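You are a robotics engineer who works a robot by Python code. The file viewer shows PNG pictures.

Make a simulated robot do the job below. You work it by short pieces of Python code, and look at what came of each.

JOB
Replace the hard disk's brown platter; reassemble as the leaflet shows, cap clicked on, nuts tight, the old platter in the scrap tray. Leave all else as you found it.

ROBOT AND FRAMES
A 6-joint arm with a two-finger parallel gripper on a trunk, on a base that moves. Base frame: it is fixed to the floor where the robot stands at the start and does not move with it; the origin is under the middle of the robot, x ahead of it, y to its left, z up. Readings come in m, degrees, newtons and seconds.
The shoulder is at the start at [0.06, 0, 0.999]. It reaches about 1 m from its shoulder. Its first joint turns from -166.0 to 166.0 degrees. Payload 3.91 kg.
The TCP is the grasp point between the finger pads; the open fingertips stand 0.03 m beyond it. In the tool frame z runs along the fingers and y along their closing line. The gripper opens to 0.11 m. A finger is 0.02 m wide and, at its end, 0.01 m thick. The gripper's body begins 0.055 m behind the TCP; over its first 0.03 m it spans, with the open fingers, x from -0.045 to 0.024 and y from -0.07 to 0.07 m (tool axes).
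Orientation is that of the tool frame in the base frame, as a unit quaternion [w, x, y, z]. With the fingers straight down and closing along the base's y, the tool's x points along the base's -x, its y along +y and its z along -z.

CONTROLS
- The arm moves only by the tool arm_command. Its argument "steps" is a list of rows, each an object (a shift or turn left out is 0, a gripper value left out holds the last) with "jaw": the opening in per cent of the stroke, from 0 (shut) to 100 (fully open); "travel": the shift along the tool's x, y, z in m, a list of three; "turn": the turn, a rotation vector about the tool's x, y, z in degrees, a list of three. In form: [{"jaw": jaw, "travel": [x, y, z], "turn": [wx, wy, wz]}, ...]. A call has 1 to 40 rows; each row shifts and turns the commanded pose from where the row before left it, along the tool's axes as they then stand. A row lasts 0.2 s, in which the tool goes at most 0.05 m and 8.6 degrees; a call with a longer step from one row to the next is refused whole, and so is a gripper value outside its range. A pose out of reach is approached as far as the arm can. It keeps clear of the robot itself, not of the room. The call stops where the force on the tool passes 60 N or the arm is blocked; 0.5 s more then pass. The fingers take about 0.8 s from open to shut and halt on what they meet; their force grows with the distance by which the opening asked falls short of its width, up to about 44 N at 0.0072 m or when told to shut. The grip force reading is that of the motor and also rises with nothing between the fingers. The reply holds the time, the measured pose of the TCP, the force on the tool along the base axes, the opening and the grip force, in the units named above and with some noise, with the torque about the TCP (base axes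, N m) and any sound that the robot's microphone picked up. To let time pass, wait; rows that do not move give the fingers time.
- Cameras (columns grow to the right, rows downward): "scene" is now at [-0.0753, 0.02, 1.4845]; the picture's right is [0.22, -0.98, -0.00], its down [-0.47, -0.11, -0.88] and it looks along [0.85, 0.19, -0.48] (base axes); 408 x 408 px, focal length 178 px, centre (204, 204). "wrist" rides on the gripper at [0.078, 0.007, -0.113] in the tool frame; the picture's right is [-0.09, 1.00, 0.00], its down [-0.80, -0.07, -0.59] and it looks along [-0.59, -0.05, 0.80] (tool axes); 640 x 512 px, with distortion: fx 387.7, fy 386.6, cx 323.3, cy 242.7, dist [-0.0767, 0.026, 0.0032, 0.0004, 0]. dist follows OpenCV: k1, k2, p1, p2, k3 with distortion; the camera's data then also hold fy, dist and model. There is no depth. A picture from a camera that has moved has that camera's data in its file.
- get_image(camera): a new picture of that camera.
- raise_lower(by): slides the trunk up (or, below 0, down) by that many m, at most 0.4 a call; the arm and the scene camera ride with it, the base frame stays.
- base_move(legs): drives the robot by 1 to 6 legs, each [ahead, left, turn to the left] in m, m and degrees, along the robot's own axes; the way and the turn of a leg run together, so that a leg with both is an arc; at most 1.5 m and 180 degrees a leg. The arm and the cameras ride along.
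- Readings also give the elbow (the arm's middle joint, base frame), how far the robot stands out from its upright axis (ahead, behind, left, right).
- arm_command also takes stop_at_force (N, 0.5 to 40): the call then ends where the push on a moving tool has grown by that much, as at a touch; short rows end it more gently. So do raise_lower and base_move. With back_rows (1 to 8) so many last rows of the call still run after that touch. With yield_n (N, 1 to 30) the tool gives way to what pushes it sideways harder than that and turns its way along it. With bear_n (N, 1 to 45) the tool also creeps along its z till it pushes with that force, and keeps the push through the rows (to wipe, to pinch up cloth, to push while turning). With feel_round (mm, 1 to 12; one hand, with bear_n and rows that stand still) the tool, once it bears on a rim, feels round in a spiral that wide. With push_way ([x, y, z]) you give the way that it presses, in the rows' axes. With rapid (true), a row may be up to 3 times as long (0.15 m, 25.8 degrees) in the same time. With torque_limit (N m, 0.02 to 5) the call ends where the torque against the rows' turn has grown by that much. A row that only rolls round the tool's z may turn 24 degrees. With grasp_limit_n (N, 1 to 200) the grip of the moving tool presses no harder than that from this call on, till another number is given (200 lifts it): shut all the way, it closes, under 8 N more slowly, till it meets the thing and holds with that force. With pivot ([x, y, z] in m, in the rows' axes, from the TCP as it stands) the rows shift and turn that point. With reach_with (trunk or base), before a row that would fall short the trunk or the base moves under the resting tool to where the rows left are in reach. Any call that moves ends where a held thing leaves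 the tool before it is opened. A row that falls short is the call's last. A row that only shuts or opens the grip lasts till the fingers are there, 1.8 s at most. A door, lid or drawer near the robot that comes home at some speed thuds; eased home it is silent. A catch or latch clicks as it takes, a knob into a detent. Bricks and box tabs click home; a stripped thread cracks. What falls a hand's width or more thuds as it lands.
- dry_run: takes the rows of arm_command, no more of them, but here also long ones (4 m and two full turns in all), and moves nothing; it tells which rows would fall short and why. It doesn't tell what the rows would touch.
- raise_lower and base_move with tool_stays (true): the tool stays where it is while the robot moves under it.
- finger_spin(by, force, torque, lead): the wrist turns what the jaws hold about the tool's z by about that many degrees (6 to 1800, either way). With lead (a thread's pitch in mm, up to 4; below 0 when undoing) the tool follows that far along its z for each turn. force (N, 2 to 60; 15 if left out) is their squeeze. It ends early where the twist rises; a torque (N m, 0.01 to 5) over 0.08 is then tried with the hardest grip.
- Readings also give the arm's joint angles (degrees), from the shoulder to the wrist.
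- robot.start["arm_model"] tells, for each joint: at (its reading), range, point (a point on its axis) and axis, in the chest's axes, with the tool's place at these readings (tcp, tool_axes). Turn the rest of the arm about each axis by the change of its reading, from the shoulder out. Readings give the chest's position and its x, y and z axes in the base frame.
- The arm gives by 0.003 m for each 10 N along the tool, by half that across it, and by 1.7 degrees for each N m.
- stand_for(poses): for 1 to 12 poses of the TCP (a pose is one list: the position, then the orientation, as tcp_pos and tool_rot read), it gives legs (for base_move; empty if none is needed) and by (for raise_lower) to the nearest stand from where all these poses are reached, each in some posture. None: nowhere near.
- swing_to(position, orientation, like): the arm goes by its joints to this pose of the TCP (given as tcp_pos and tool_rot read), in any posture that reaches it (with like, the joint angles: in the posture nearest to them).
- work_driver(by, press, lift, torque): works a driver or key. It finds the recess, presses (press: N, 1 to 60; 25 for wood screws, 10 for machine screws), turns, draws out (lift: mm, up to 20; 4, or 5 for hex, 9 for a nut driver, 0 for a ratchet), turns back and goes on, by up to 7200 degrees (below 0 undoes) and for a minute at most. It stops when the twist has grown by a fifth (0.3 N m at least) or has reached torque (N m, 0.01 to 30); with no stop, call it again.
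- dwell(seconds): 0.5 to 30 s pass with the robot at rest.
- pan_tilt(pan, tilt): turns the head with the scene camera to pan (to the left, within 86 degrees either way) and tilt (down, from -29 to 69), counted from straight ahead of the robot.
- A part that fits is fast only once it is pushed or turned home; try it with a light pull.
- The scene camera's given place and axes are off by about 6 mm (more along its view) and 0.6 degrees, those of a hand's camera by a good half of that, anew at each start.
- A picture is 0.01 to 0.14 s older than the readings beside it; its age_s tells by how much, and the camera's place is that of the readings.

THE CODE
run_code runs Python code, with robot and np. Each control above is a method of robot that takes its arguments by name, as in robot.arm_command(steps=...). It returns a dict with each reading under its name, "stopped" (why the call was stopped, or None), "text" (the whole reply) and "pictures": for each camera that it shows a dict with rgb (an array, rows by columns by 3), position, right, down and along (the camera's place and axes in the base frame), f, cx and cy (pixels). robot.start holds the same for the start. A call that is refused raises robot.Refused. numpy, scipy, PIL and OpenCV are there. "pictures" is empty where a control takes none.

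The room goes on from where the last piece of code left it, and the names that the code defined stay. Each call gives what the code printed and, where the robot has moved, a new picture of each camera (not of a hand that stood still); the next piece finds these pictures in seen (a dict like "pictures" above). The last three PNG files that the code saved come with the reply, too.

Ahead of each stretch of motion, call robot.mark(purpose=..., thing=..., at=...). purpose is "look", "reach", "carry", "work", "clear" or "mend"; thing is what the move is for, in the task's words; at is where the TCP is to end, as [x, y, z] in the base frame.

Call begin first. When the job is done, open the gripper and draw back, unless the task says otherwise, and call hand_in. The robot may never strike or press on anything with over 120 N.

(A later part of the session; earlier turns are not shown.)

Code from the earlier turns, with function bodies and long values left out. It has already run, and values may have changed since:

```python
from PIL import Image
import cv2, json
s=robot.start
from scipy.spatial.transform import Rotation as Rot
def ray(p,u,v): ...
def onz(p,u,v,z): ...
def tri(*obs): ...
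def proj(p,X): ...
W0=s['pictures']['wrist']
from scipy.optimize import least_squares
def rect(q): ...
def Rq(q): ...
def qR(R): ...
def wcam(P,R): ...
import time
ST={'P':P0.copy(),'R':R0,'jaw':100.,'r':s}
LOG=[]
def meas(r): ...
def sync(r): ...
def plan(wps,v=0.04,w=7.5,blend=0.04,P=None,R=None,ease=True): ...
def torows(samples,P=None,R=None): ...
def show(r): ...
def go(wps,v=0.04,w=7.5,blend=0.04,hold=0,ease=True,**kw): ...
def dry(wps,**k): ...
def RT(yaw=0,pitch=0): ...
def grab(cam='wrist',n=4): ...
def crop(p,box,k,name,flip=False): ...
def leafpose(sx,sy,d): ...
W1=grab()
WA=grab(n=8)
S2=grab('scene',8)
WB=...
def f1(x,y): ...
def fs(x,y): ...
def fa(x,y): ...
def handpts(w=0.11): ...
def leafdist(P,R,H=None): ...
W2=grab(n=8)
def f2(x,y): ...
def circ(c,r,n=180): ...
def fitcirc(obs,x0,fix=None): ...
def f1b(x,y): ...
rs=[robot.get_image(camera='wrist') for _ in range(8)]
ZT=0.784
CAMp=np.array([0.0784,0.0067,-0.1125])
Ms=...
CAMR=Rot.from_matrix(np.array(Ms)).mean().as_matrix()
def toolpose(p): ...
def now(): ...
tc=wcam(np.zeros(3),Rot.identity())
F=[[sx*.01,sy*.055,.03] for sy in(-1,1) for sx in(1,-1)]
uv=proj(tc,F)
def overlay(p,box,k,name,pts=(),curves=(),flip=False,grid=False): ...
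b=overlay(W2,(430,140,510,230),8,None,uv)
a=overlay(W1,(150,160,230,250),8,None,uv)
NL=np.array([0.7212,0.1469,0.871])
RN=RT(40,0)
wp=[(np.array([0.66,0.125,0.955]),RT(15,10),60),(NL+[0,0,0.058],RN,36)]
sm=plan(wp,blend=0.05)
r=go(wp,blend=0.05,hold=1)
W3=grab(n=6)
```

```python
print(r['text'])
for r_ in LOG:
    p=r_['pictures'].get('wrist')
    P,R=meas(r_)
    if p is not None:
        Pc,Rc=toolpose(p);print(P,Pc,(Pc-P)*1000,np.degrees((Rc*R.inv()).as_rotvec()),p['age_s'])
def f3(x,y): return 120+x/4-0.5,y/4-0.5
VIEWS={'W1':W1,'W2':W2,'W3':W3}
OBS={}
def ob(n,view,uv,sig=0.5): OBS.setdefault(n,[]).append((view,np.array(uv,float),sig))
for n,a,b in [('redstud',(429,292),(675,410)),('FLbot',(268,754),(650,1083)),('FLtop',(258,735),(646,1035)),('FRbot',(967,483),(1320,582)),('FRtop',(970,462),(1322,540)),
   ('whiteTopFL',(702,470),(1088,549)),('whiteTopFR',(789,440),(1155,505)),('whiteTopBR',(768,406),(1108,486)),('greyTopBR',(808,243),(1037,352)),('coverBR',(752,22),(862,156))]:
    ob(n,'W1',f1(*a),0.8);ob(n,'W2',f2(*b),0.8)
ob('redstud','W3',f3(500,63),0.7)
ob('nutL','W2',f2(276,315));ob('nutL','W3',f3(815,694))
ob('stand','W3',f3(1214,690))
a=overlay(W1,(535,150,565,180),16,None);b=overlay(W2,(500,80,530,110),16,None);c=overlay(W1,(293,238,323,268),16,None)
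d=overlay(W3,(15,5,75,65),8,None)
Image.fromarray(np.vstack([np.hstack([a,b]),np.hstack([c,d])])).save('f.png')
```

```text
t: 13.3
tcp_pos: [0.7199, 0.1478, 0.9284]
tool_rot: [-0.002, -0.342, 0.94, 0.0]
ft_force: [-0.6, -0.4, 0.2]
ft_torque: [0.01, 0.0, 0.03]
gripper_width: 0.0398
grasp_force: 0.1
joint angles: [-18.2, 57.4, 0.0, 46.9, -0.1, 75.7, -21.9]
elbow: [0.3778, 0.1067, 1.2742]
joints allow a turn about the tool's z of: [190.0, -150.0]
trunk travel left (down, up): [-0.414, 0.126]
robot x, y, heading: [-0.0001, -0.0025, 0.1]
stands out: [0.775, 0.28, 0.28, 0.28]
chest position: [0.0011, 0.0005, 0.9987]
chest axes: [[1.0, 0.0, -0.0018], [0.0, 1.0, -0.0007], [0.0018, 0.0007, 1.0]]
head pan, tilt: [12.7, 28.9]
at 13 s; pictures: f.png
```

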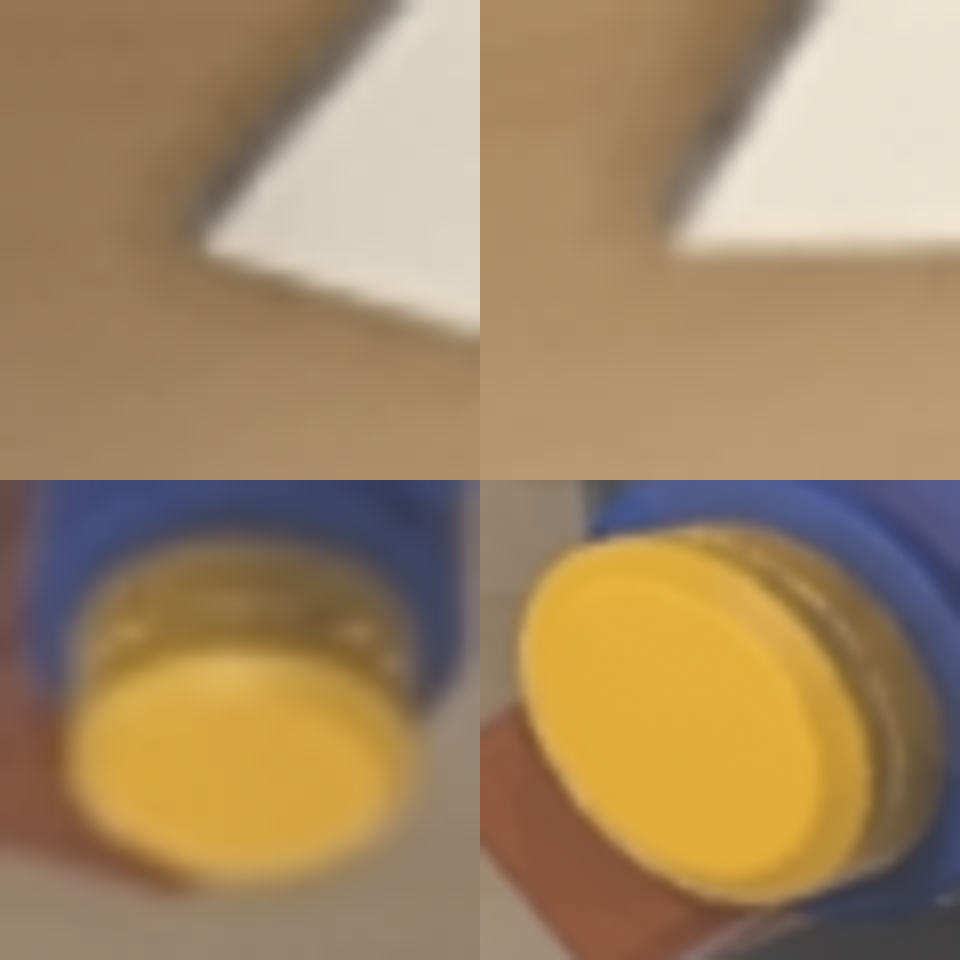

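```python
ob('stand','W1',(535+197/16-.5,150+247/16-.5));ob('stand','W2',(500+(668-480)/16-.5,80+252/16-.5))
ob('cap','W1',(293+238/16-.5,238+(785-480)/16-.5));ob('cap','W3',(15+(672-480)/8-.5,5+(735-480)/8-.5))
FING=[(-1,1,0.11,(196.0,187.7)),(-1,-1,0.11,(207.3,223.7)),(1,1,0.11,(457.0,166.2)),(1,-1,0.11,(452.6,204.8)),
      (-1,1,0.0396,f3(624,724)),(1,1,0.0396,f3(1015,691)),(-1,-1,0.0396,f3(651,872))]
MC=np.zeros(6)
def camfrom(P,R,mc=None):
    mc=MC if mc is None else mc
    M=R.as_matrix()@Rot.from_rotvec(mc[3:]).as_matrix()@CAMR
    d={k:W0[k] for k in('f','fy','cx','cy','dist')}
    d.update(position=np.array(P)+R.apply(CAMp+mc[:3]),right=M[:,0],down=M[:,1],along=M[:,2]);return d
def fix(p):
    d=camfrom(*toolpose(p));d['rgb']=p['rgb'];return d
PT={};VC={}
def BA(verbose=True,tipsig=0.001):
    global MC,FPAR
    vs=[v for v in VIEWS if any(o[0]==v for n in OBS for o in OBS[n])]
    ns=[n for n in OBS if len(OBS[n])>1]
    tp={v:toolpose(VIEWS[v]) for v in vs}
    X0=[tri(*[(VIEWS[v],*uv) for v,uv,_ in OBS[n]])[0] for n in ns]
    x0=np.concatenate([np.zeros(6),[0.0092,0.03,0.0],np.zeros(6*len(vs)),np.ravel(X0)])
    def cams(x):
        return {v:camfrom(tp[v][0]+x[9+6*i:12+6*i],Rot.from_rotvec(x[12+6*i:15+6*i])*tp[v][1],x[:6]) for i,v in enumerate(vs)}
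    def res(x):
        C=cams(x);X=x[9+6*len(vs):].reshape(-1,3);o=[]
        for n,Xn in zip(ns,X):
            for v,uv,sg in OBS[n]: o+=list((proj(C[v],Xn)[0]-uv)/sg)
        tc=camfrom(np.zeros(3),Rot.identity(),x[:6])
        for sy,sx,w,uv in FING: o+=list((proj(tc,[sx*x[6],sy*(w/2+x[8]),x[7]])[0]-uv)/0.4)
        o+=list(x[:3]/0.003)+list(x[3:6]/np.radians(0.3))+[(x[7]-0.03)/tipsig,x[8]/0.001]
        for i in range(len(vs)): o+=list(x[9+6*i:12+6*i]/0.0004)+list(x[12+6*i:15+6*i]/np.radians(0.08))
        return np.array(o)
    r=least_squares(res,x0,x_scale=0.001,loss='soft_l1',f_scale=1.5)
    MC=r.x[:6];FPAR=r.x[6:9];sd=np.sqrt(np.diag(np.linalg.inv(r.jac.T@r.jac)))
    for v,c in cams(r.x).items(): c['rgb']=VIEWS[v]['rgb'];VC[v]=c
    print('mount mm',MC[:3]*1e3,'deg',np.degrees(MC[3:]),'sd',sd[:3]*1e3,np.degrees(sd[3:6]),'finger',FPAR,'rms',np.sqrt(np.mean(r.fun**2)))
    k=0
    for n,X,e in zip(ns,r.x[9+6*len(vs):].reshape(-1,3),sd[9+6*len(vs):].reshape(-1,3)):
        PT[n]=X;m=2*len(OBS[n])
        if verbose: print(n,X,np.round(e*1e3,1),np.round(r.fun[k:k+m],1))
        k+=m
    if verbose: print('fing',np.round(r.fun[k:k+2*len(FING)],1));print(np.round(r.x[9:9+6*len(vs)].reshape(-1,6)*[1e3,1e3,1e3,57.3,57.3,57.3],2))
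BA()
```

```text
mount mm [ 6.5265  0.0203 -3.9314] deg [ 0.0893 -0.5109  0.2137] sd [0.7157 0.5518 1.1831] [0.1578 0.231  0.1074] finger [0.0095 0.0307 0.0009] rms 0.45780431440705743
redstud [0.6871 0.0783 0.8493] [0.6 0.5 1.2] [-0.  -0.3  0.3  0.2 -0.1 -0. ]
FLbot [0.5981 0.1234 0.7828] [1.  0.6 1.5] [ 0.1  0.1 -0.1 -0. ]
FLtop [0.5986 0.1234 0.7925] [1.  0.6 1.4] [-0.1 -0.2  0.2  0.1]
FRbot [ 0.6584 -0.0686  0.7817] [1.5 1.5 2.2] [ 0.   0.  -0.1 -0. ]
FRtop [ 0.6578 -0.067   0.7936] [1.5 1.4 2.1] [ 0.1  0.2 -0.2 -0.1]
whiteTopFL [0.6435 0.0113 0.8222] [1.3 0.9 1.7] [-0.4 -0.6  0.6  0.4]
whiteTopFR [ 0.6516 -0.0121  0.8211] [1.3 1.  1.7] [ 0.1  0.1 -0.1 -0.1]
whiteTopBR [ 0.6627 -0.0086  0.8213] [1.4 1.  1.8] [-0.1 -0.2  0.2  0.1]
greyTopBR [ 0.7179 -0.0296  0.8258] [2.  1.2 2.1] [-0.1 -0.1  0.1  0.1]
coverBR [ 0.79   -0.0224  0.8578] [2.9 1.3 2.2] [ 0.3  0.4 -0.4 -0.4]
nutL [0.7238 0.147  0.87  ] [0.7 0.5 1.2] [-0.3 -0.1  0.1  0.2]
stand [0.716  0.2328 0.7821] [0.8 0.8 1.3] [-0.2 -0.4  0.1  0.3  0.3 -0. ]
cap [0.7491 0.0002 0.8479] [1.  0.9 1.6] [-0.8  0.8  0.5 -0.1]
fing [-0.8 -0.  -0.1 -0.1  0.3 -0.3 -0.  -0.3  0.4 -0.  -0.5  0.4  0.6  0.1]
[[ 0.04 -0.36  0.17 -0.03 -0.04 -0.03]
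 [ 0.1   0.1   0.06  0.01 -0.    0.01]
 [-0.14  0.22 -0.24  0.02  0.01 -0.  ]]
at 13 s; pictures: none, as the robot has not moved
```

```python
def rel(view,X):
    """vector from the tool to X, as seen in that view"""
    c=VC[view] if isinstance(view,str) else view
    return X-(c['position']-(Rot.from_matrix(np.stack([c['right'],c['down'],c['along']],1)@(Rot.from_rotvec(MC[3:]).as_matrix()@CAMR).T)).apply(CAMp+MC[:3]))
d=rel('W3',PT['nutL']);print(d)
tgt=ST['P']+d+[0,0,0.0222]
r=go([(ST['P']+[d[0],d[1],-0.015],RN),(tgt,RN)],v=0.015,blend=0.008,hold=1)
W4=grab(n=6);print(toolpose(W4),ST['P'])
tc=camfrom(np.zeros(3),Rot.identity())
overlay(W4,(260,150,400,270),9,'f.png',proj(tc,[[0,0,0.0222]]),[proj(tc,circ([0,0,0.0222],0.012,60))])
```

```text
[ 0.0036  0.0009 -0.0597]
t 14.5 tcp [0.7237, 0.1484, 0.8916] rot [-0.001, -0.342, 0.94, 0.0] F [0.4, 0.3, -0.5] T [0.0, 0.01, 0.02] w 0.0398 gf 0.0 j [-18.1, 60.1, 0.0, 47.8, -0.1, 72.1, -21.8] stopped None
   > joints allow a turn about the tool's z of: [190.0, -150.0]
   err mm [-1.0603  0.5504  0.1332] deg [-0.0392  0.1077 -0.0142]
(array([0.7233, 0.1477, 0.8923]), Rotation.from_matrix(array([[-0.7662, -0.6426, -0.0019],
                            [-0.6426,  0.7662, -0.0017],
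                            [ 0.0025, -0.    , -1.    ]]))) [0.7248 0.1478 0.8915]
at 14 s; pictures: scene, wrist, f.png
```

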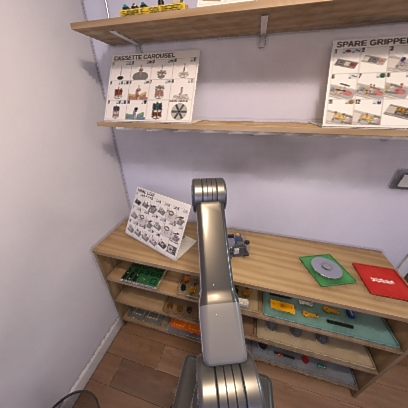

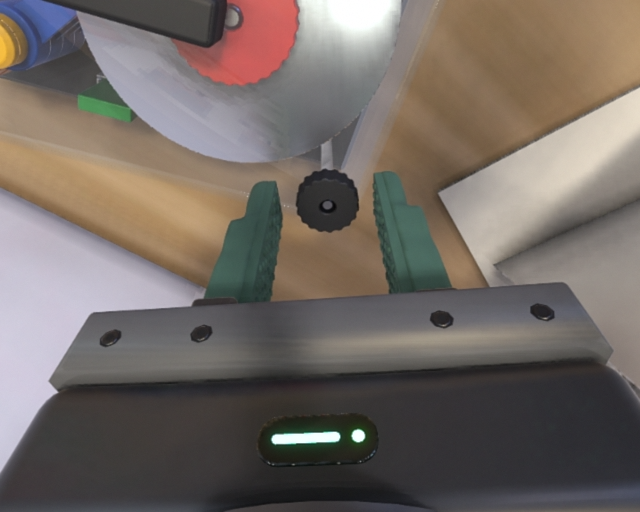

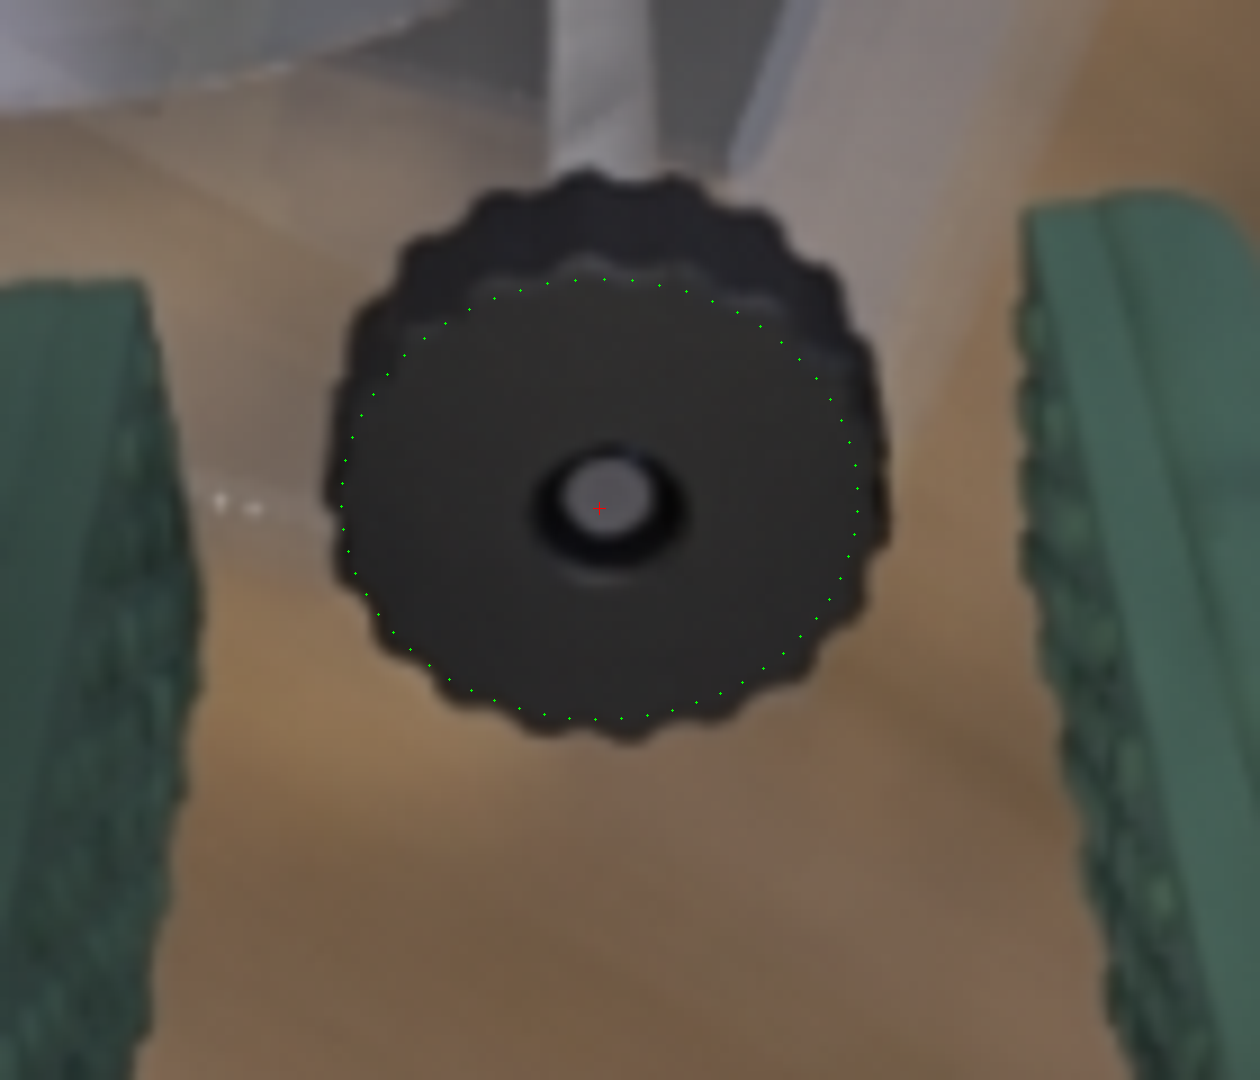

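```python
VIEWS['W4']=W4
ob('nutL','W4',(260+609/9-.5,150+508/9-.5),0.3)
robot.mark(purpose='work',thing='left cover nut',at=[float(x) for x in ST['P']])
r=robot.finger_spin(by=-720,force=20,torque=0.6,lead=-1.0)
show(r);sync(r)
W5=grab(n=6);print(toolpose(W5))
overlay(W5,(260,150,400,270),9,'f.png',proj(tc,[[0,0,0.0222]]),[proj(tc,circ([0,0,0.0222],0.013,60))])
```

```text
t 74.0 tcp [0.7237, 0.1501, 0.8958] rot [-0.004, -0.343, 0.939, -0.006] F [0.0, -0.4, -0.2] T [0.01, -0.02, -0.02] w 0.0408 gf 0.2 j [-18.4, 60.1, 0.0, 47.3, -0.6, 73.0, -21.6] stopped None
   > mean force: [0.38, -0.24, 0.03]
   > fingers rolled: -720.0
   > strokes: 6
(array([0.7243, 0.1484, 0.8951]), Rotation.from_matrix(array([[-0.7636, -0.6457, -0.0035],
                            [-0.6456,  0.7635, -0.0144],
                            [ 0.0119, -0.0087, -0.9999]])))
at 74 s; pictures: scene, wrist, f.png
```

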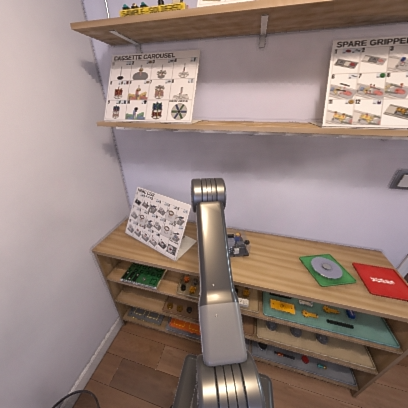

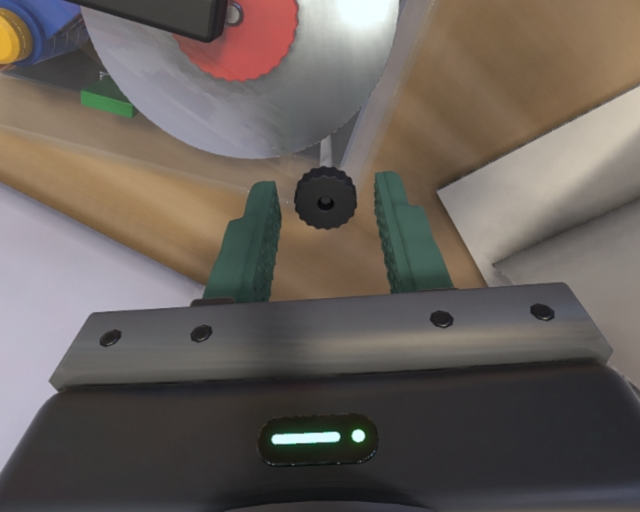

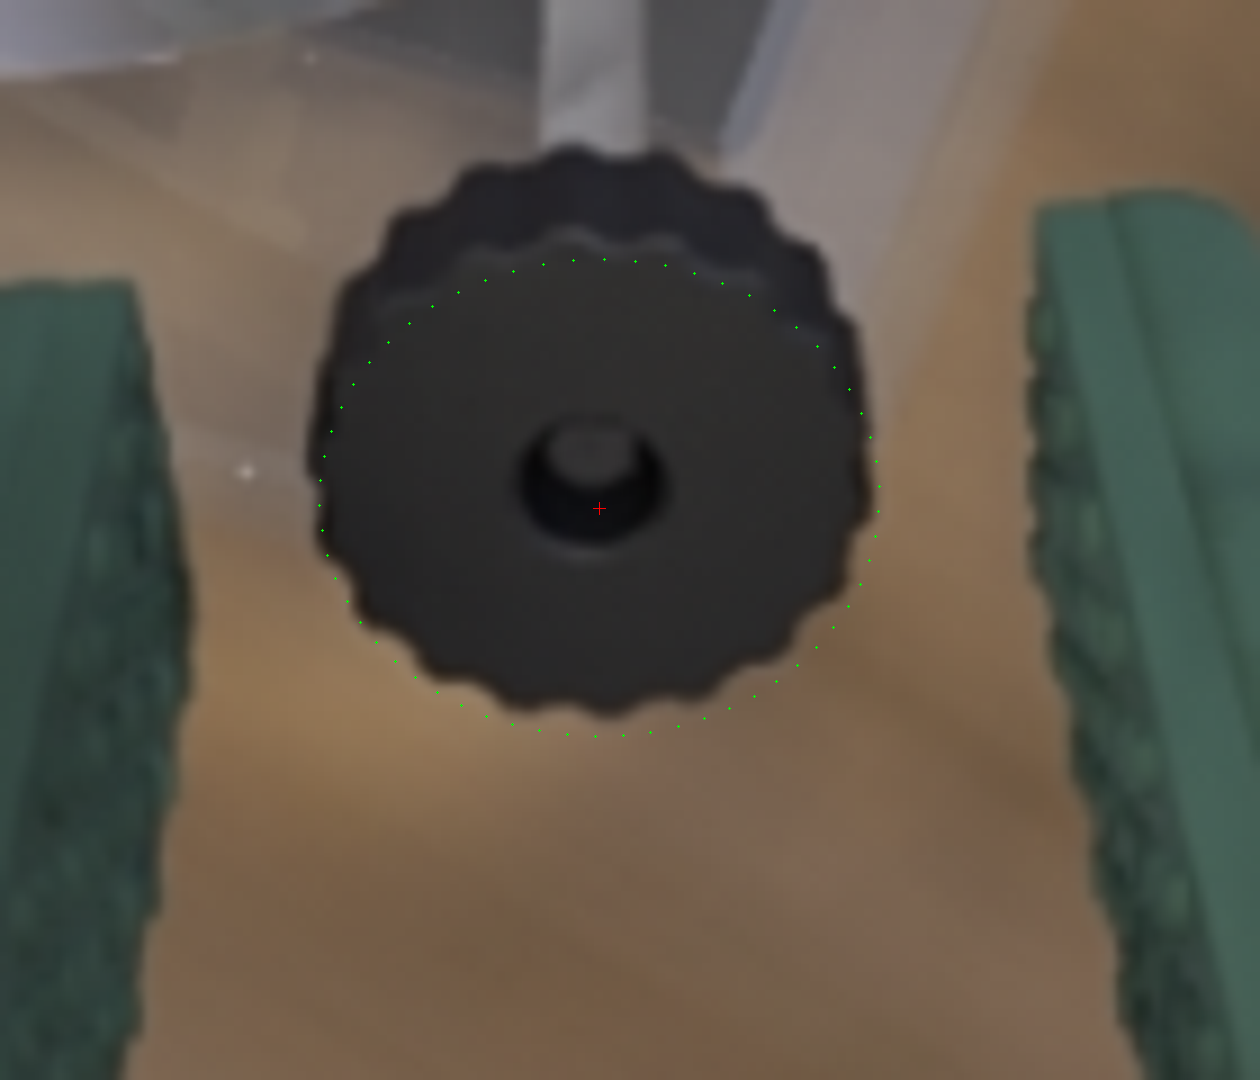

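```python
def best(r=None):
    r=ST['r'] if r is None else r
    P,R=meas(r);Pc,Rc=now()
    return (P+Pc)/2,Rot.concatenate([R,Rc]).mean()
OFF=np.array([0.0011,-0.0002,-0.0002])
def resync():
    P,R=best();ST['P']=P+OFF;ST['R']=R
NLc=tgt+RN.apply([0,0.0004,0]); print(NLc)
resync();ST['jaw']=37
r=go([(NLc+[0,0,0.002],RN)],hold=1)
t0=time.time()
r=robot.finger_spin(by=-1800,force=20,torque=0.6,lead=-1.0)
print('wall',time.time()-t0)
show(r);sync(r)
W6=grab(n=4);print(toolpose(W6))
overlay(W6,(260,150,400,270),7,'f.png',proj(tc,[[0,0,0.0222]]),[proj(tc,circ([0,0,0.0222],0.013,60))])
```

```text
[0.7245 0.1482 0.8915]
t 74.8 tcp [0.7252, 0.1485, 0.8944] rot [0.001, -0.344, 0.939, 0.003] F [0.3, 0.0, 0.4] T [0.04, -0.04, 0.01] w 0.0408 gf 0.0 j [-18.0, 60.0, 0.0, 47.6, 0.3, 72.3, -22.3] stopped None
   > joints allow a turn about the tool's z of: [190.0, -150.0]
   err mm [0.6968 0.3439 0.9332] deg [0.3622 0.0099 0.2403]
wall 120.09164595603943
t 133.1 tcp [0.7245, 0.1494, 0.9006] rot [0.004, 0.996, -0.085, -0.005] F [0.4, 0.5, 0.5] T [0.05, 0.0, -0.01] w 0.0259 gf 17.2 j [-18.3, 60.0, 0.0, 46.5, -0.3, 74.1, -152.0] stopped it has come off its thread and is still held
   > fingers rolled: -850.0
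   > strokes: 6
   > stopped: it has come off its thread and is still held
(array([0.7244, 0.1486, 0.901 ]), Rotation.from_matrix(array([[ 0.9857, -0.1681, -0.0102],
                            [-0.1681, -0.9857, -0.0071],
                            [-0.0089,  0.0087, -0.9999]])))
at 133 s; pictures: scene, wrist, f.png
```

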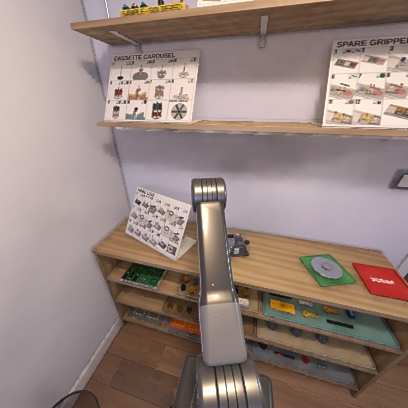

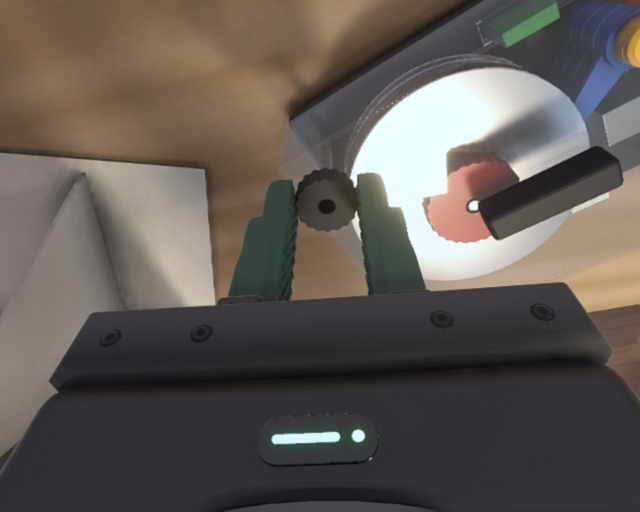

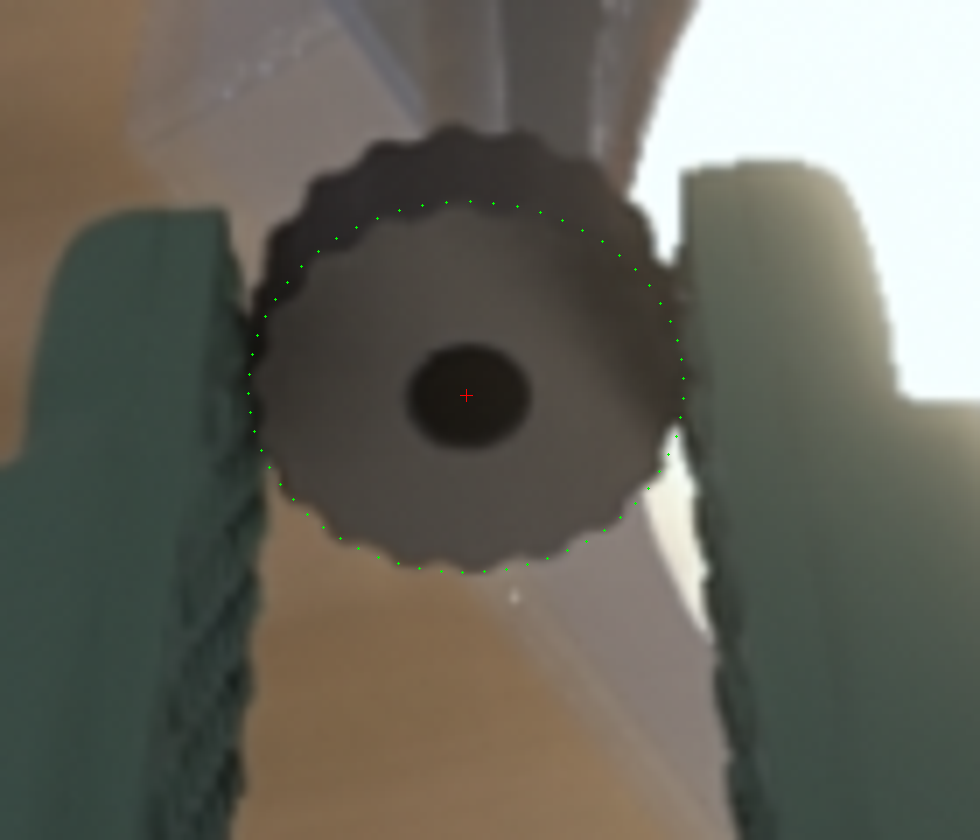

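```python
VIEWS['W6']=W6
def tiles(items,name,k=14,h=15,cols=4):
    ims=[]
    for p,(u,v) in items:
        u,v=int(round(u)),int(round(v))
        pad=np.pad(p['rgb'],((h,h),(h,h),(0,0)))
        I=np.array(Image.fromarray(pad[v:v+2*h+1,u:u+2*h+1]).resize(((2*h+1)*k,)*2,Image.BICUBIC))
        for j in range(0,2*h+1,5):
            c=int((j+0.5)*k)
            cv2.line(I,(c,0),(c,10),(255,0,0),1);cv2.line(I,(0,c),(10,c),(255,0,0),1)
        c=int((h+.5)*k);cv2.drawMarker(I,(c,c),(255,0,0),cv2.MARKER_CROSS,9,1)
        cv2.putText(I,f'{u},{v}',(14,28),cv2.FONT_HERSHEY_SIMPLEX,0.6,(255,0,255),2)
        ims.append(I)
    while len(ims)%cols: ims.append(np.zeros_like(ims[0]))
    Image.fromarray(np.vstack([np.hstack(ims[i:i+cols]) for i in range(0,len(ims),cols)])).save(name)
c6=fix(W6);c4=fix(W4)
for n in('redstud','stand','cap','greyTopBR'): print(n,proj(c6,PT[n]),proj(c4,PT[n]))
tiles([(W6,(473,206)),(W6,(205,168)),(W6,(290,121)),(W4,(233,17)),(W4,(439,192)),(W2,(433,139)),(W3,(424,172)),(W3,(245,15))],'f.png',k=12)
```

```text
redstud [[475.5697 204.5342]] [[226.9124  16.2687]]
stand [[204.8864 167.9789]] [[435.7268 192.2194]]
cap [[659.9519  38.306 ]] [[-22.2654  42.4158]]
greyTopBR [[675.9836  82.0845]] [[-61.6082 -97.4258]]
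at 133 s; pictures: f.png
```

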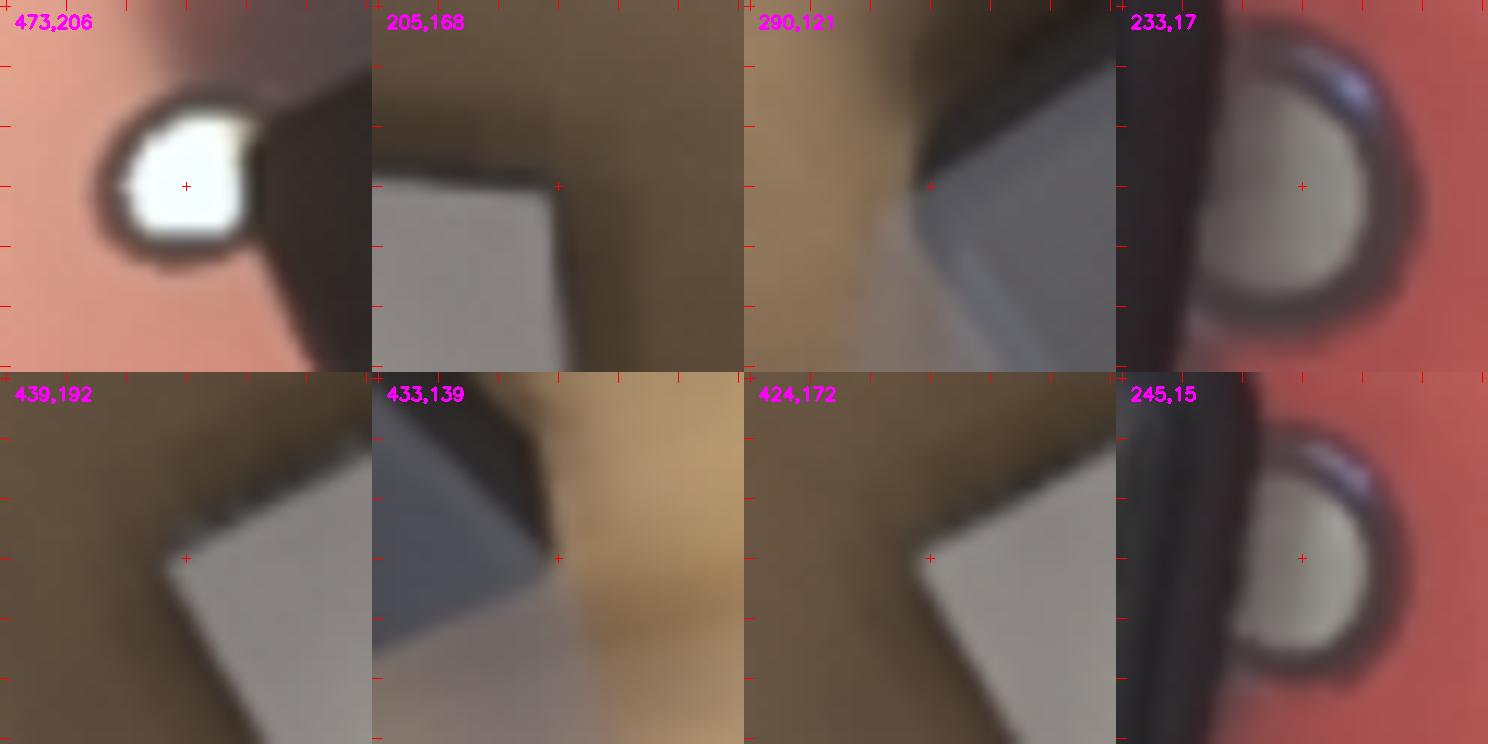

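```python
OBS['redstud']=[o for o in OBS['redstud'] if o[0]!='W3']
ob('redstud','W3',(243.6,15.2),0.6);ob('redstud','W4',(229.7,17.0),0.6);ob('redstud','W6',(473.6,205.3),0.7)
ob('stand','W4',(437.2,192.6));ob('stand','W6',(204.5,168.5))
ob('BLtop','W2',(432.5,139.8),1.0);ob('BLtop','W6',(288.3,121.8),1.0)
BA()
resync();ST['jaw']=0.0
PN1=np.array([0.545,0.185,0.0]);RP1=RT(20)
p0=ST['P'].copy();Rv=RT(170.3)
wp=[(p0+[0,0,0.03],Rv),(np.array([0.62,0.11,0.935]),RT(95)),(PN1+[0,0,0.88],RP1),(PN1+[0,0,0.826],RP1)]
sm=plan(wp,blend=[0.012,0.05,0.03]);print(len(sm),[round(float(leafdist(p,r)),3) for p,r,j in sm])
print(robot.dry_run(steps=torows(sm))['text'])
```

```text
mount mm [ 6.4897 -0.118  -4.453 ] deg [ 0.0537 -0.4407  0.1777] sd [0.5896 0.3727 1.0744] [0.1007 0.181  0.0936] finger [0.0095 0.0306 0.0009] rms 0.4765132438847909
redstud [0.6869 0.0786 0.8494] [0.3 0.3 1. ] [ 0.  -0.3  0.3  0.3  0.5  0.2 -0.  -0.2  0.8 -0.3]
FLbot [0.5977 0.1237 0.7829] [0.9 0.5 1.5] [ 0.1  0.1 -0.1 -0.1]
FLtop [0.5982 0.1237 0.7926] [0.9 0.5 1.4] [-0.1 -0.2  0.1  0.1]
FRbot [ 0.6584 -0.0684  0.7815] [1.5 1.4 2.1] [ 0.1  0.1 -0.1 -0.1]
FRtop [ 0.6577 -0.0669  0.7935] [1.5 1.3 2. ] [ 0.2  0.2 -0.3 -0.2]
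whiteTopFL [0.6434 0.0116 0.8222] [1.3 0.8 1.6] [-0.4 -0.6  0.6  0.4]
whiteTopFR [ 0.6515 -0.0119  0.8211] [1.3 0.9 1.7] [ 0.1  0.1 -0.1 -0.1]
whiteTopBR [ 0.6626 -0.0083  0.8212] [1.4 0.9 1.7] [-0.1 -0.2  0.2  0.1]
greyTopBR [ 0.7179 -0.0293  0.8257] [1.9 1.1 1.9] [-0.1 -0.1  0.1  0.1]
coverBR [ 0.7902 -0.0221  0.8576] [2.8 1.2 2. ] [ 0.3  0.4 -0.4 -0.4]
nutL [0.7232 0.1476 0.8702] [0.5 0.4 1.1] [-0.1 -0.1  0.5 -0.2 -0.2  0.1]
stand [0.7156 0.2334 0.7822] [0.4 0.5 1.1] [-0.6 -0.3  0.1  0.3  0.3 -0.1 -0.2 -0.2 -0.4  0.4]
cap [0.7488 0.0006 0.8479] [0.9 0.7 1.4] [-0.6  0.6  0.4 -0.1]
BLtop [0.7348 0.1672 0.793 ] [0.7 0.6 1.4] [ 0.2 -0.   0.2 -0. ]
fing [-0.7 -0.1 -0.1 -0.1  0.1 -0.2 -0.2 -0.2  0.2 -0.1 -0.2  0.4  0.4  0.2]
[[ 0.05 -0.23  0.15 -0.02 -0.03 -0.02]
 [ 0.08  0.24  0.07  0.02 -0.    0.02]
 [-0.39  0.87 -0.44  0.03  0.01 -0.02]
 [ 0.18 -0.41  0.   -0.02 -0.   -0.  ]
 [ 0.03 -0.17  0.14  0.01  0.    0.02]]
23 [0.026, 0.024, 0.025, 0.028, 0.032, 0.037, 0.043, 0.05, 0.057, 0.064, 0.07, 0.077, 0.083, 0.086, 0.087, 0.084, 0.082, 0.076, 0.07, 0.065, 0.056, 0.04, 0.035]
every row is in reach
at 133 s; pictures: scene, wrist
```

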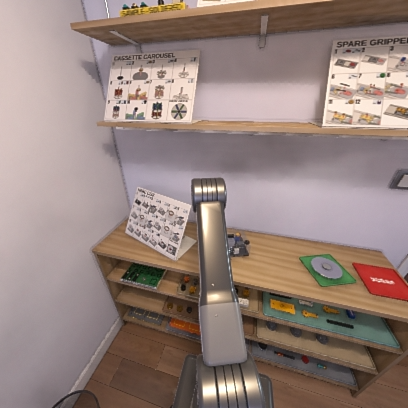

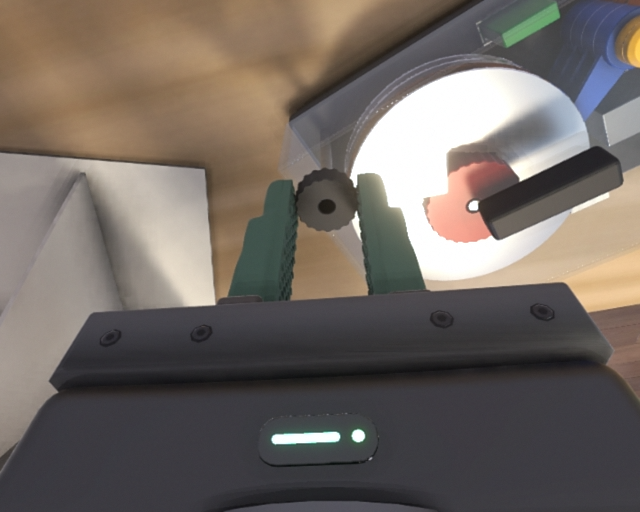

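```python
robot.mark(purpose='carry',thing='left cover nut',at=[0.545,0.185,0.817])
def go2(segs,hold=0,**kw):
    """several legs with own speeds in one call: (wps,dict(v=..,blend=..))"""
    keep=dict(ST);sm=[]
    for wps,k in segs:
        x=plan(wps,**k);sm+=x;ST['P'],ST['R'],ST['jaw']=x[-1]
    ST.update(keep)
    rows=torows(sm)+[{'travel':[0,0,0]} for _ in range(hold)]
    assert len(rows)<=40,len(rows)
    r=robot.arm_command(steps=rows,**kw)
    ST['P'],ST['R'],ST['jaw']=sm[-1];ST['r']=r
    if r['stopped']: sync(r)
    P,R=meas(r);show(r); print('   err mm',(P-sm[-1][0])*1000,'deg',np.degrees((R*sm[-1][1].inv()).as_rotvec()))
    LOG.append(r);return r
r=go2([([(p0+[0,0,0.012],Rv)],dict(v=0.007)),(wp,dict(blend=[0.012,0.05,0.03]))])
def touch(dz,f=3,step=0.002,**kw):
    n=int(np.ceil(dz/step))
    rows=torows([(ST['P']-[0,0,dz*(i+1)/n],ST['R'],ST['jaw']) for i in range(n)])
    r=robot.arm_command(steps=rows,stop_at_force=f,**kw);show(r);LOG.append(r);ST['r']=r
    if r['stopped']:
        P,R=best(r);ST['P']=np.array([ST['P'][0],ST['P'][1],P[2]+OFF[2]])
    else: ST['P']=ST['P']-[0,0,dz]
    print('   cam pose',now()[0],'cmd',ST['P'])
    return r
r=touch(0.014,3)
```

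```text
t 139.0 tcp [0.5442, 0.1839, 0.8258] rot [0.002, -0.174, 0.985, -0.002] F [1.1, 0.0, -1.0] T [-0.01, 0.01, 0.04] w 0.0254 gf 41.7 j [-28.2, 48.8, 0.0, 85.6, -0.3, 45.4, 8.3] stopped None
   > joints allow a turn about the tool's z of: [160.0, -180.0]
   err mm [-0.8 -1.1 -0.2] deg [-0.1859 -0.2654  0.0359]
t 141.1 tcp [0.5448, 0.1854, 0.817] rot [0.002, -0.174, 0.985, -0.002] F [-0.4, -0.5, -0.1] T [0.0, -0.01, -0.02] w 0.0254 gf 41.8 j [-28.3, 50.0, 0.0, 85.8, -0.3, 44.1, 8.3] stopped stopped in row 7: the force on the tool changed by as much as was asked; the commanded pose now lies on the row's line, as far along as the tool got
   > joints allow a turn about the tool's z of: [160.0, -180.0]
   > stopped in row 7: the force on the tool changed by as much as was asked; the commanded pose now lies on the row's line, as far along as the tool got
   cam pose [0.5445 0.1852 0.8154] cmd [0.545 0.185 0.816]
at 141 s; pictures: scene, wrist
```

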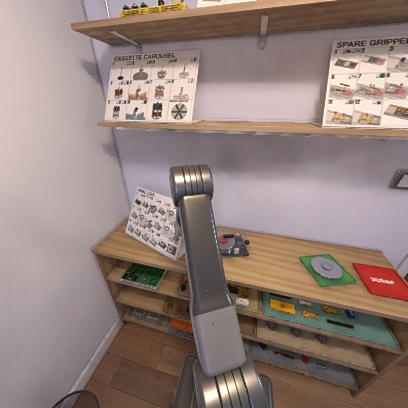

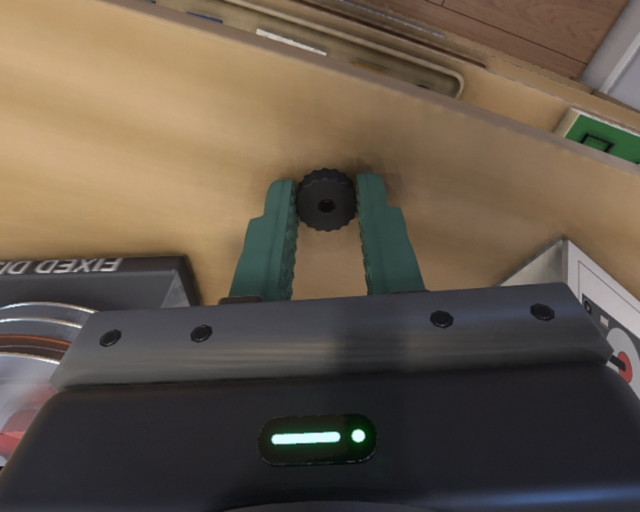

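```python
PARK={'nutL':(ST['P'].copy(),ST['R'])}
NR=onz(VC['W1'],*f1(933,254),0.8702);print(NR)
RN2=RT(10)
robot.mark(purpose='clear',thing='left cover nut',at=[0.545,0.185,0.86])
r=robot.arm_command(steps=[{'jaw':36}]);ST['jaw']=36.
robot.mark(purpose='reach',thing='right cover nut',at=[float(x) for x in NR+[0,0,0.022]])
wp=[(ST['P']+[0,0,0.10],ST['R']),(NR+OFF+[-0.02,0.02,0.075],RN2),(NR+OFF+[0,0,0.05],RN2)]
r=go(wp,blend=[0.05,0.02],hold=1)
W7=grab(n=6);VIEWS['W7']=W7;c7=fix(W7)
overlay(W7,(200,0,640,260),3.4,'f.png',proj(c7,[NR,PT['whiteTopFL'],PT['whiteTopFR'],PT['whiteTopBR'],PT['FRtop'],PT['redstud']]))
overlay(W7,(270,130,390,230),9,'g.png',proj(c7,[NR]))
```

```text
[ 0.6672 -0.0469  0.8702]
t 144.9 tcp [0.6668, -0.0449, 0.9185] rot [0.002, -0.087, 0.996, 0.0] F [0.1, -0.5, -0.1] T [-0.01, 0.03, -0.01] w 0.0392 gf 0.0 j [-1.9, 49.5, 0.0, 64.5, -0.1, 65.8, -7.9] stopped None
   > joints allow a turn about the tool's z of: [180.0, -160.0]
   err mm [-1.5143  2.2296 -1.5   ] deg [ 0.02   -0.2284 -0.0158]
at 145 s; pictures: scene, wrist, f.png, g.png
```

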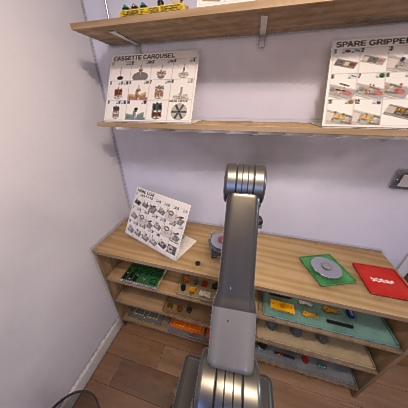

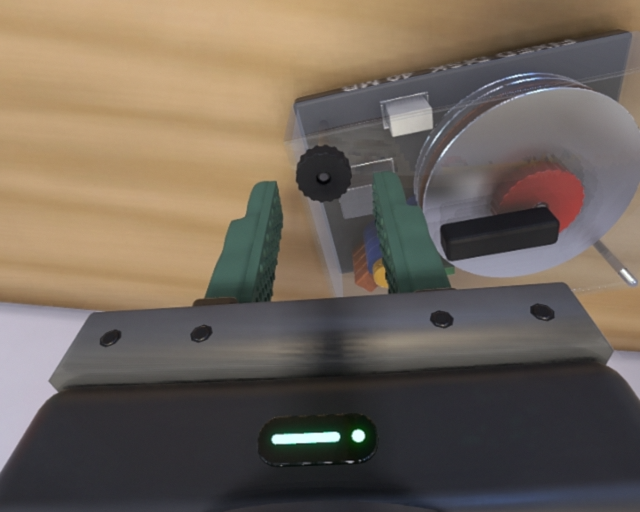

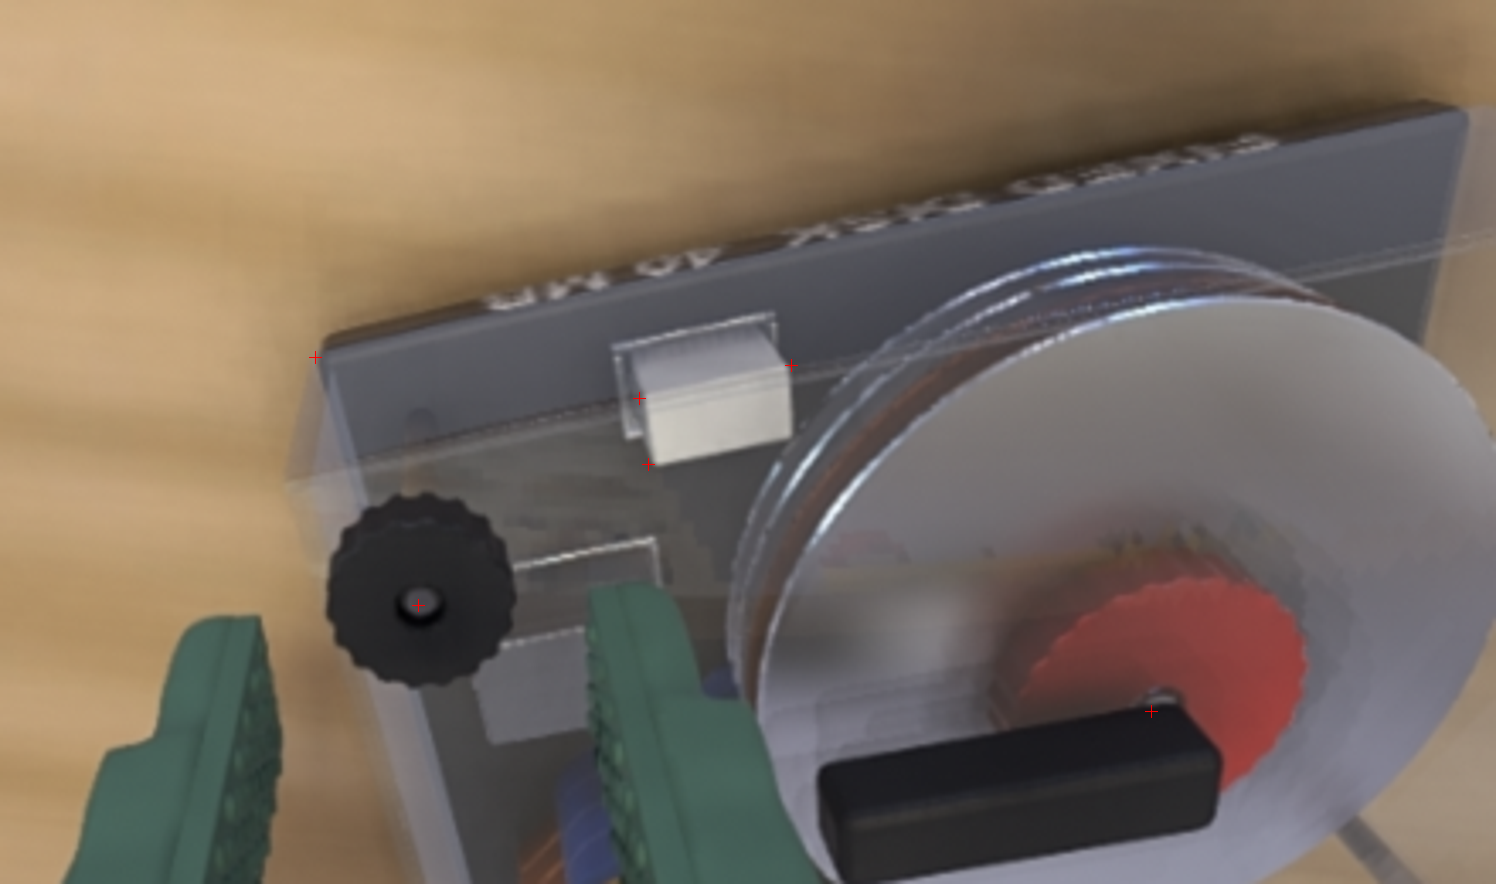

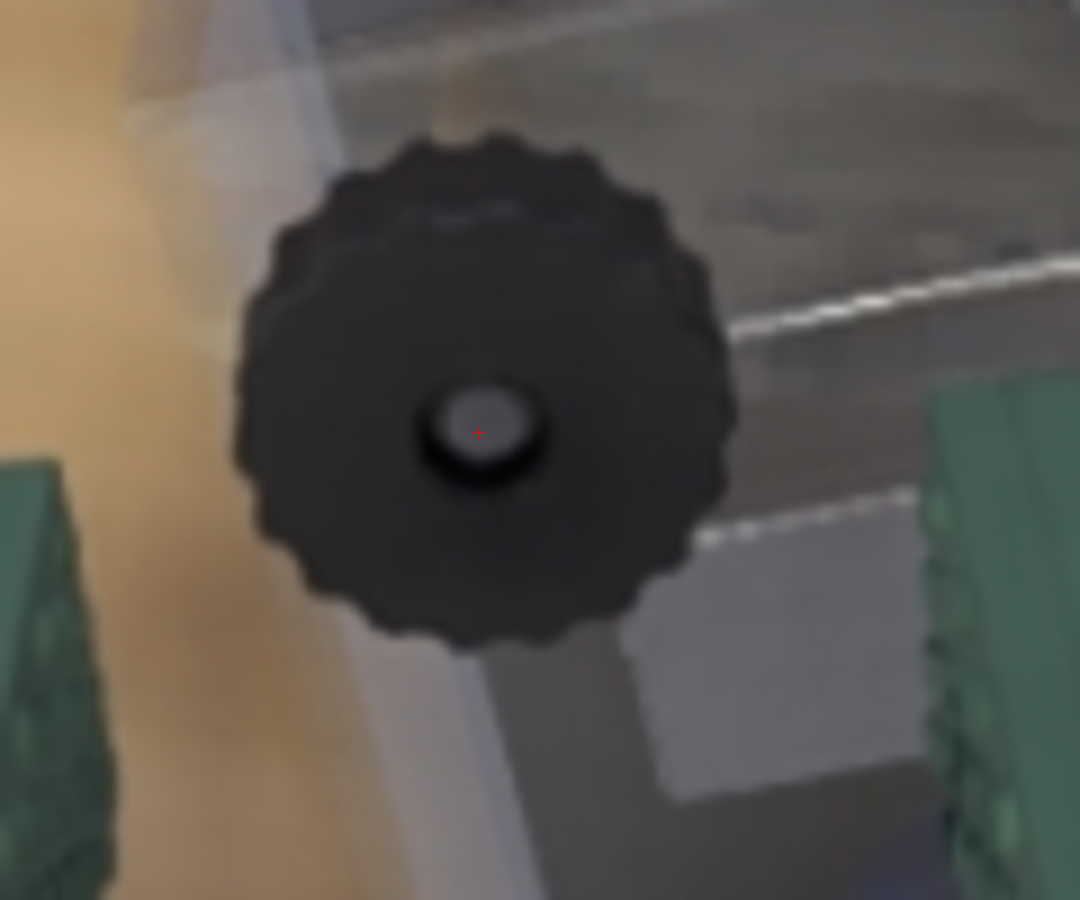

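```python
ob('nutR','W1',f1(933,254),0.6);ob('nutR','W7',(270+484/9-.5,130+433/9-.5),0.3)
def f7(x,y): return 200+x/3.4-.5,y/3.4-.5
ob('whiteTopBR','W7',f7(653,465),0.6);ob('whiteTopFL','W7',f7(790,366),0.8);ob('FRtop','W7',f7(321,355),1.0);ob('FLtop','W7',f7(1468,113),1.0)
BA(False);print(PT['nutR'],PT['nutL'],PT['redstud'])
def relz(W,uv,z):
    c=fix(W);X=onz(c,*uv,z);return X-toolpose(W)[0]
d=rel('W7',PT['nutR']);print(d)
NRc=ST['P']+d+[0,0,0.0222];print(NRc)
r=go([(ST['P']+[d[0],d[1],-0.012],RN2),(NRc,RN2)],v=0.015,blend=0.006,hold=1)
W8=grab(n=4);tc=camfrom(np.zeros(3),Rot.identity())
overlay(W8,(260,150,400,270),7,'f.png',proj(tc,[[0,0,0.0222]]),[proj(tc,circ([0,0,0.0222],0.013,60))])
```

```text
mount mm [ 6.496  -0.0838 -4.1965] deg [ 0.0629 -0.4681  0.1845] sd [0.5877 0.3616 0.9908] [0.0986 0.1753 0.0895] finger [0.0095 0.0307 0.0009] rms 0.46659041069960766
[ 0.6672 -0.0468  0.8701] [0.7231 0.1475 0.8703] [0.6869 0.0787 0.8494]
[ 0.0005 -0.0013 -0.0482]
[ 0.6688 -0.0484  0.894 ]
t 145.7 tcp [0.6683, -0.0472, 0.894] rot [0.002, -0.086, 0.996, 0.0] F [0.1, 0.0, -0.8] T [-0.01, 0.04, 0.01] w 0.0392 gf 0.0 j [-1.7, 51.4, 0.0, 65.4, -0.1, 62.8, -8.1] stopped None
   > joints allow a turn about the tool's z of: [180.0, -160.0]
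   err mm [-0.5195  1.2292  0.034 ] deg [ 0.02   -0.2284 -0.13  ]
at 146 s; pictures: scene, wrist, f.png
```

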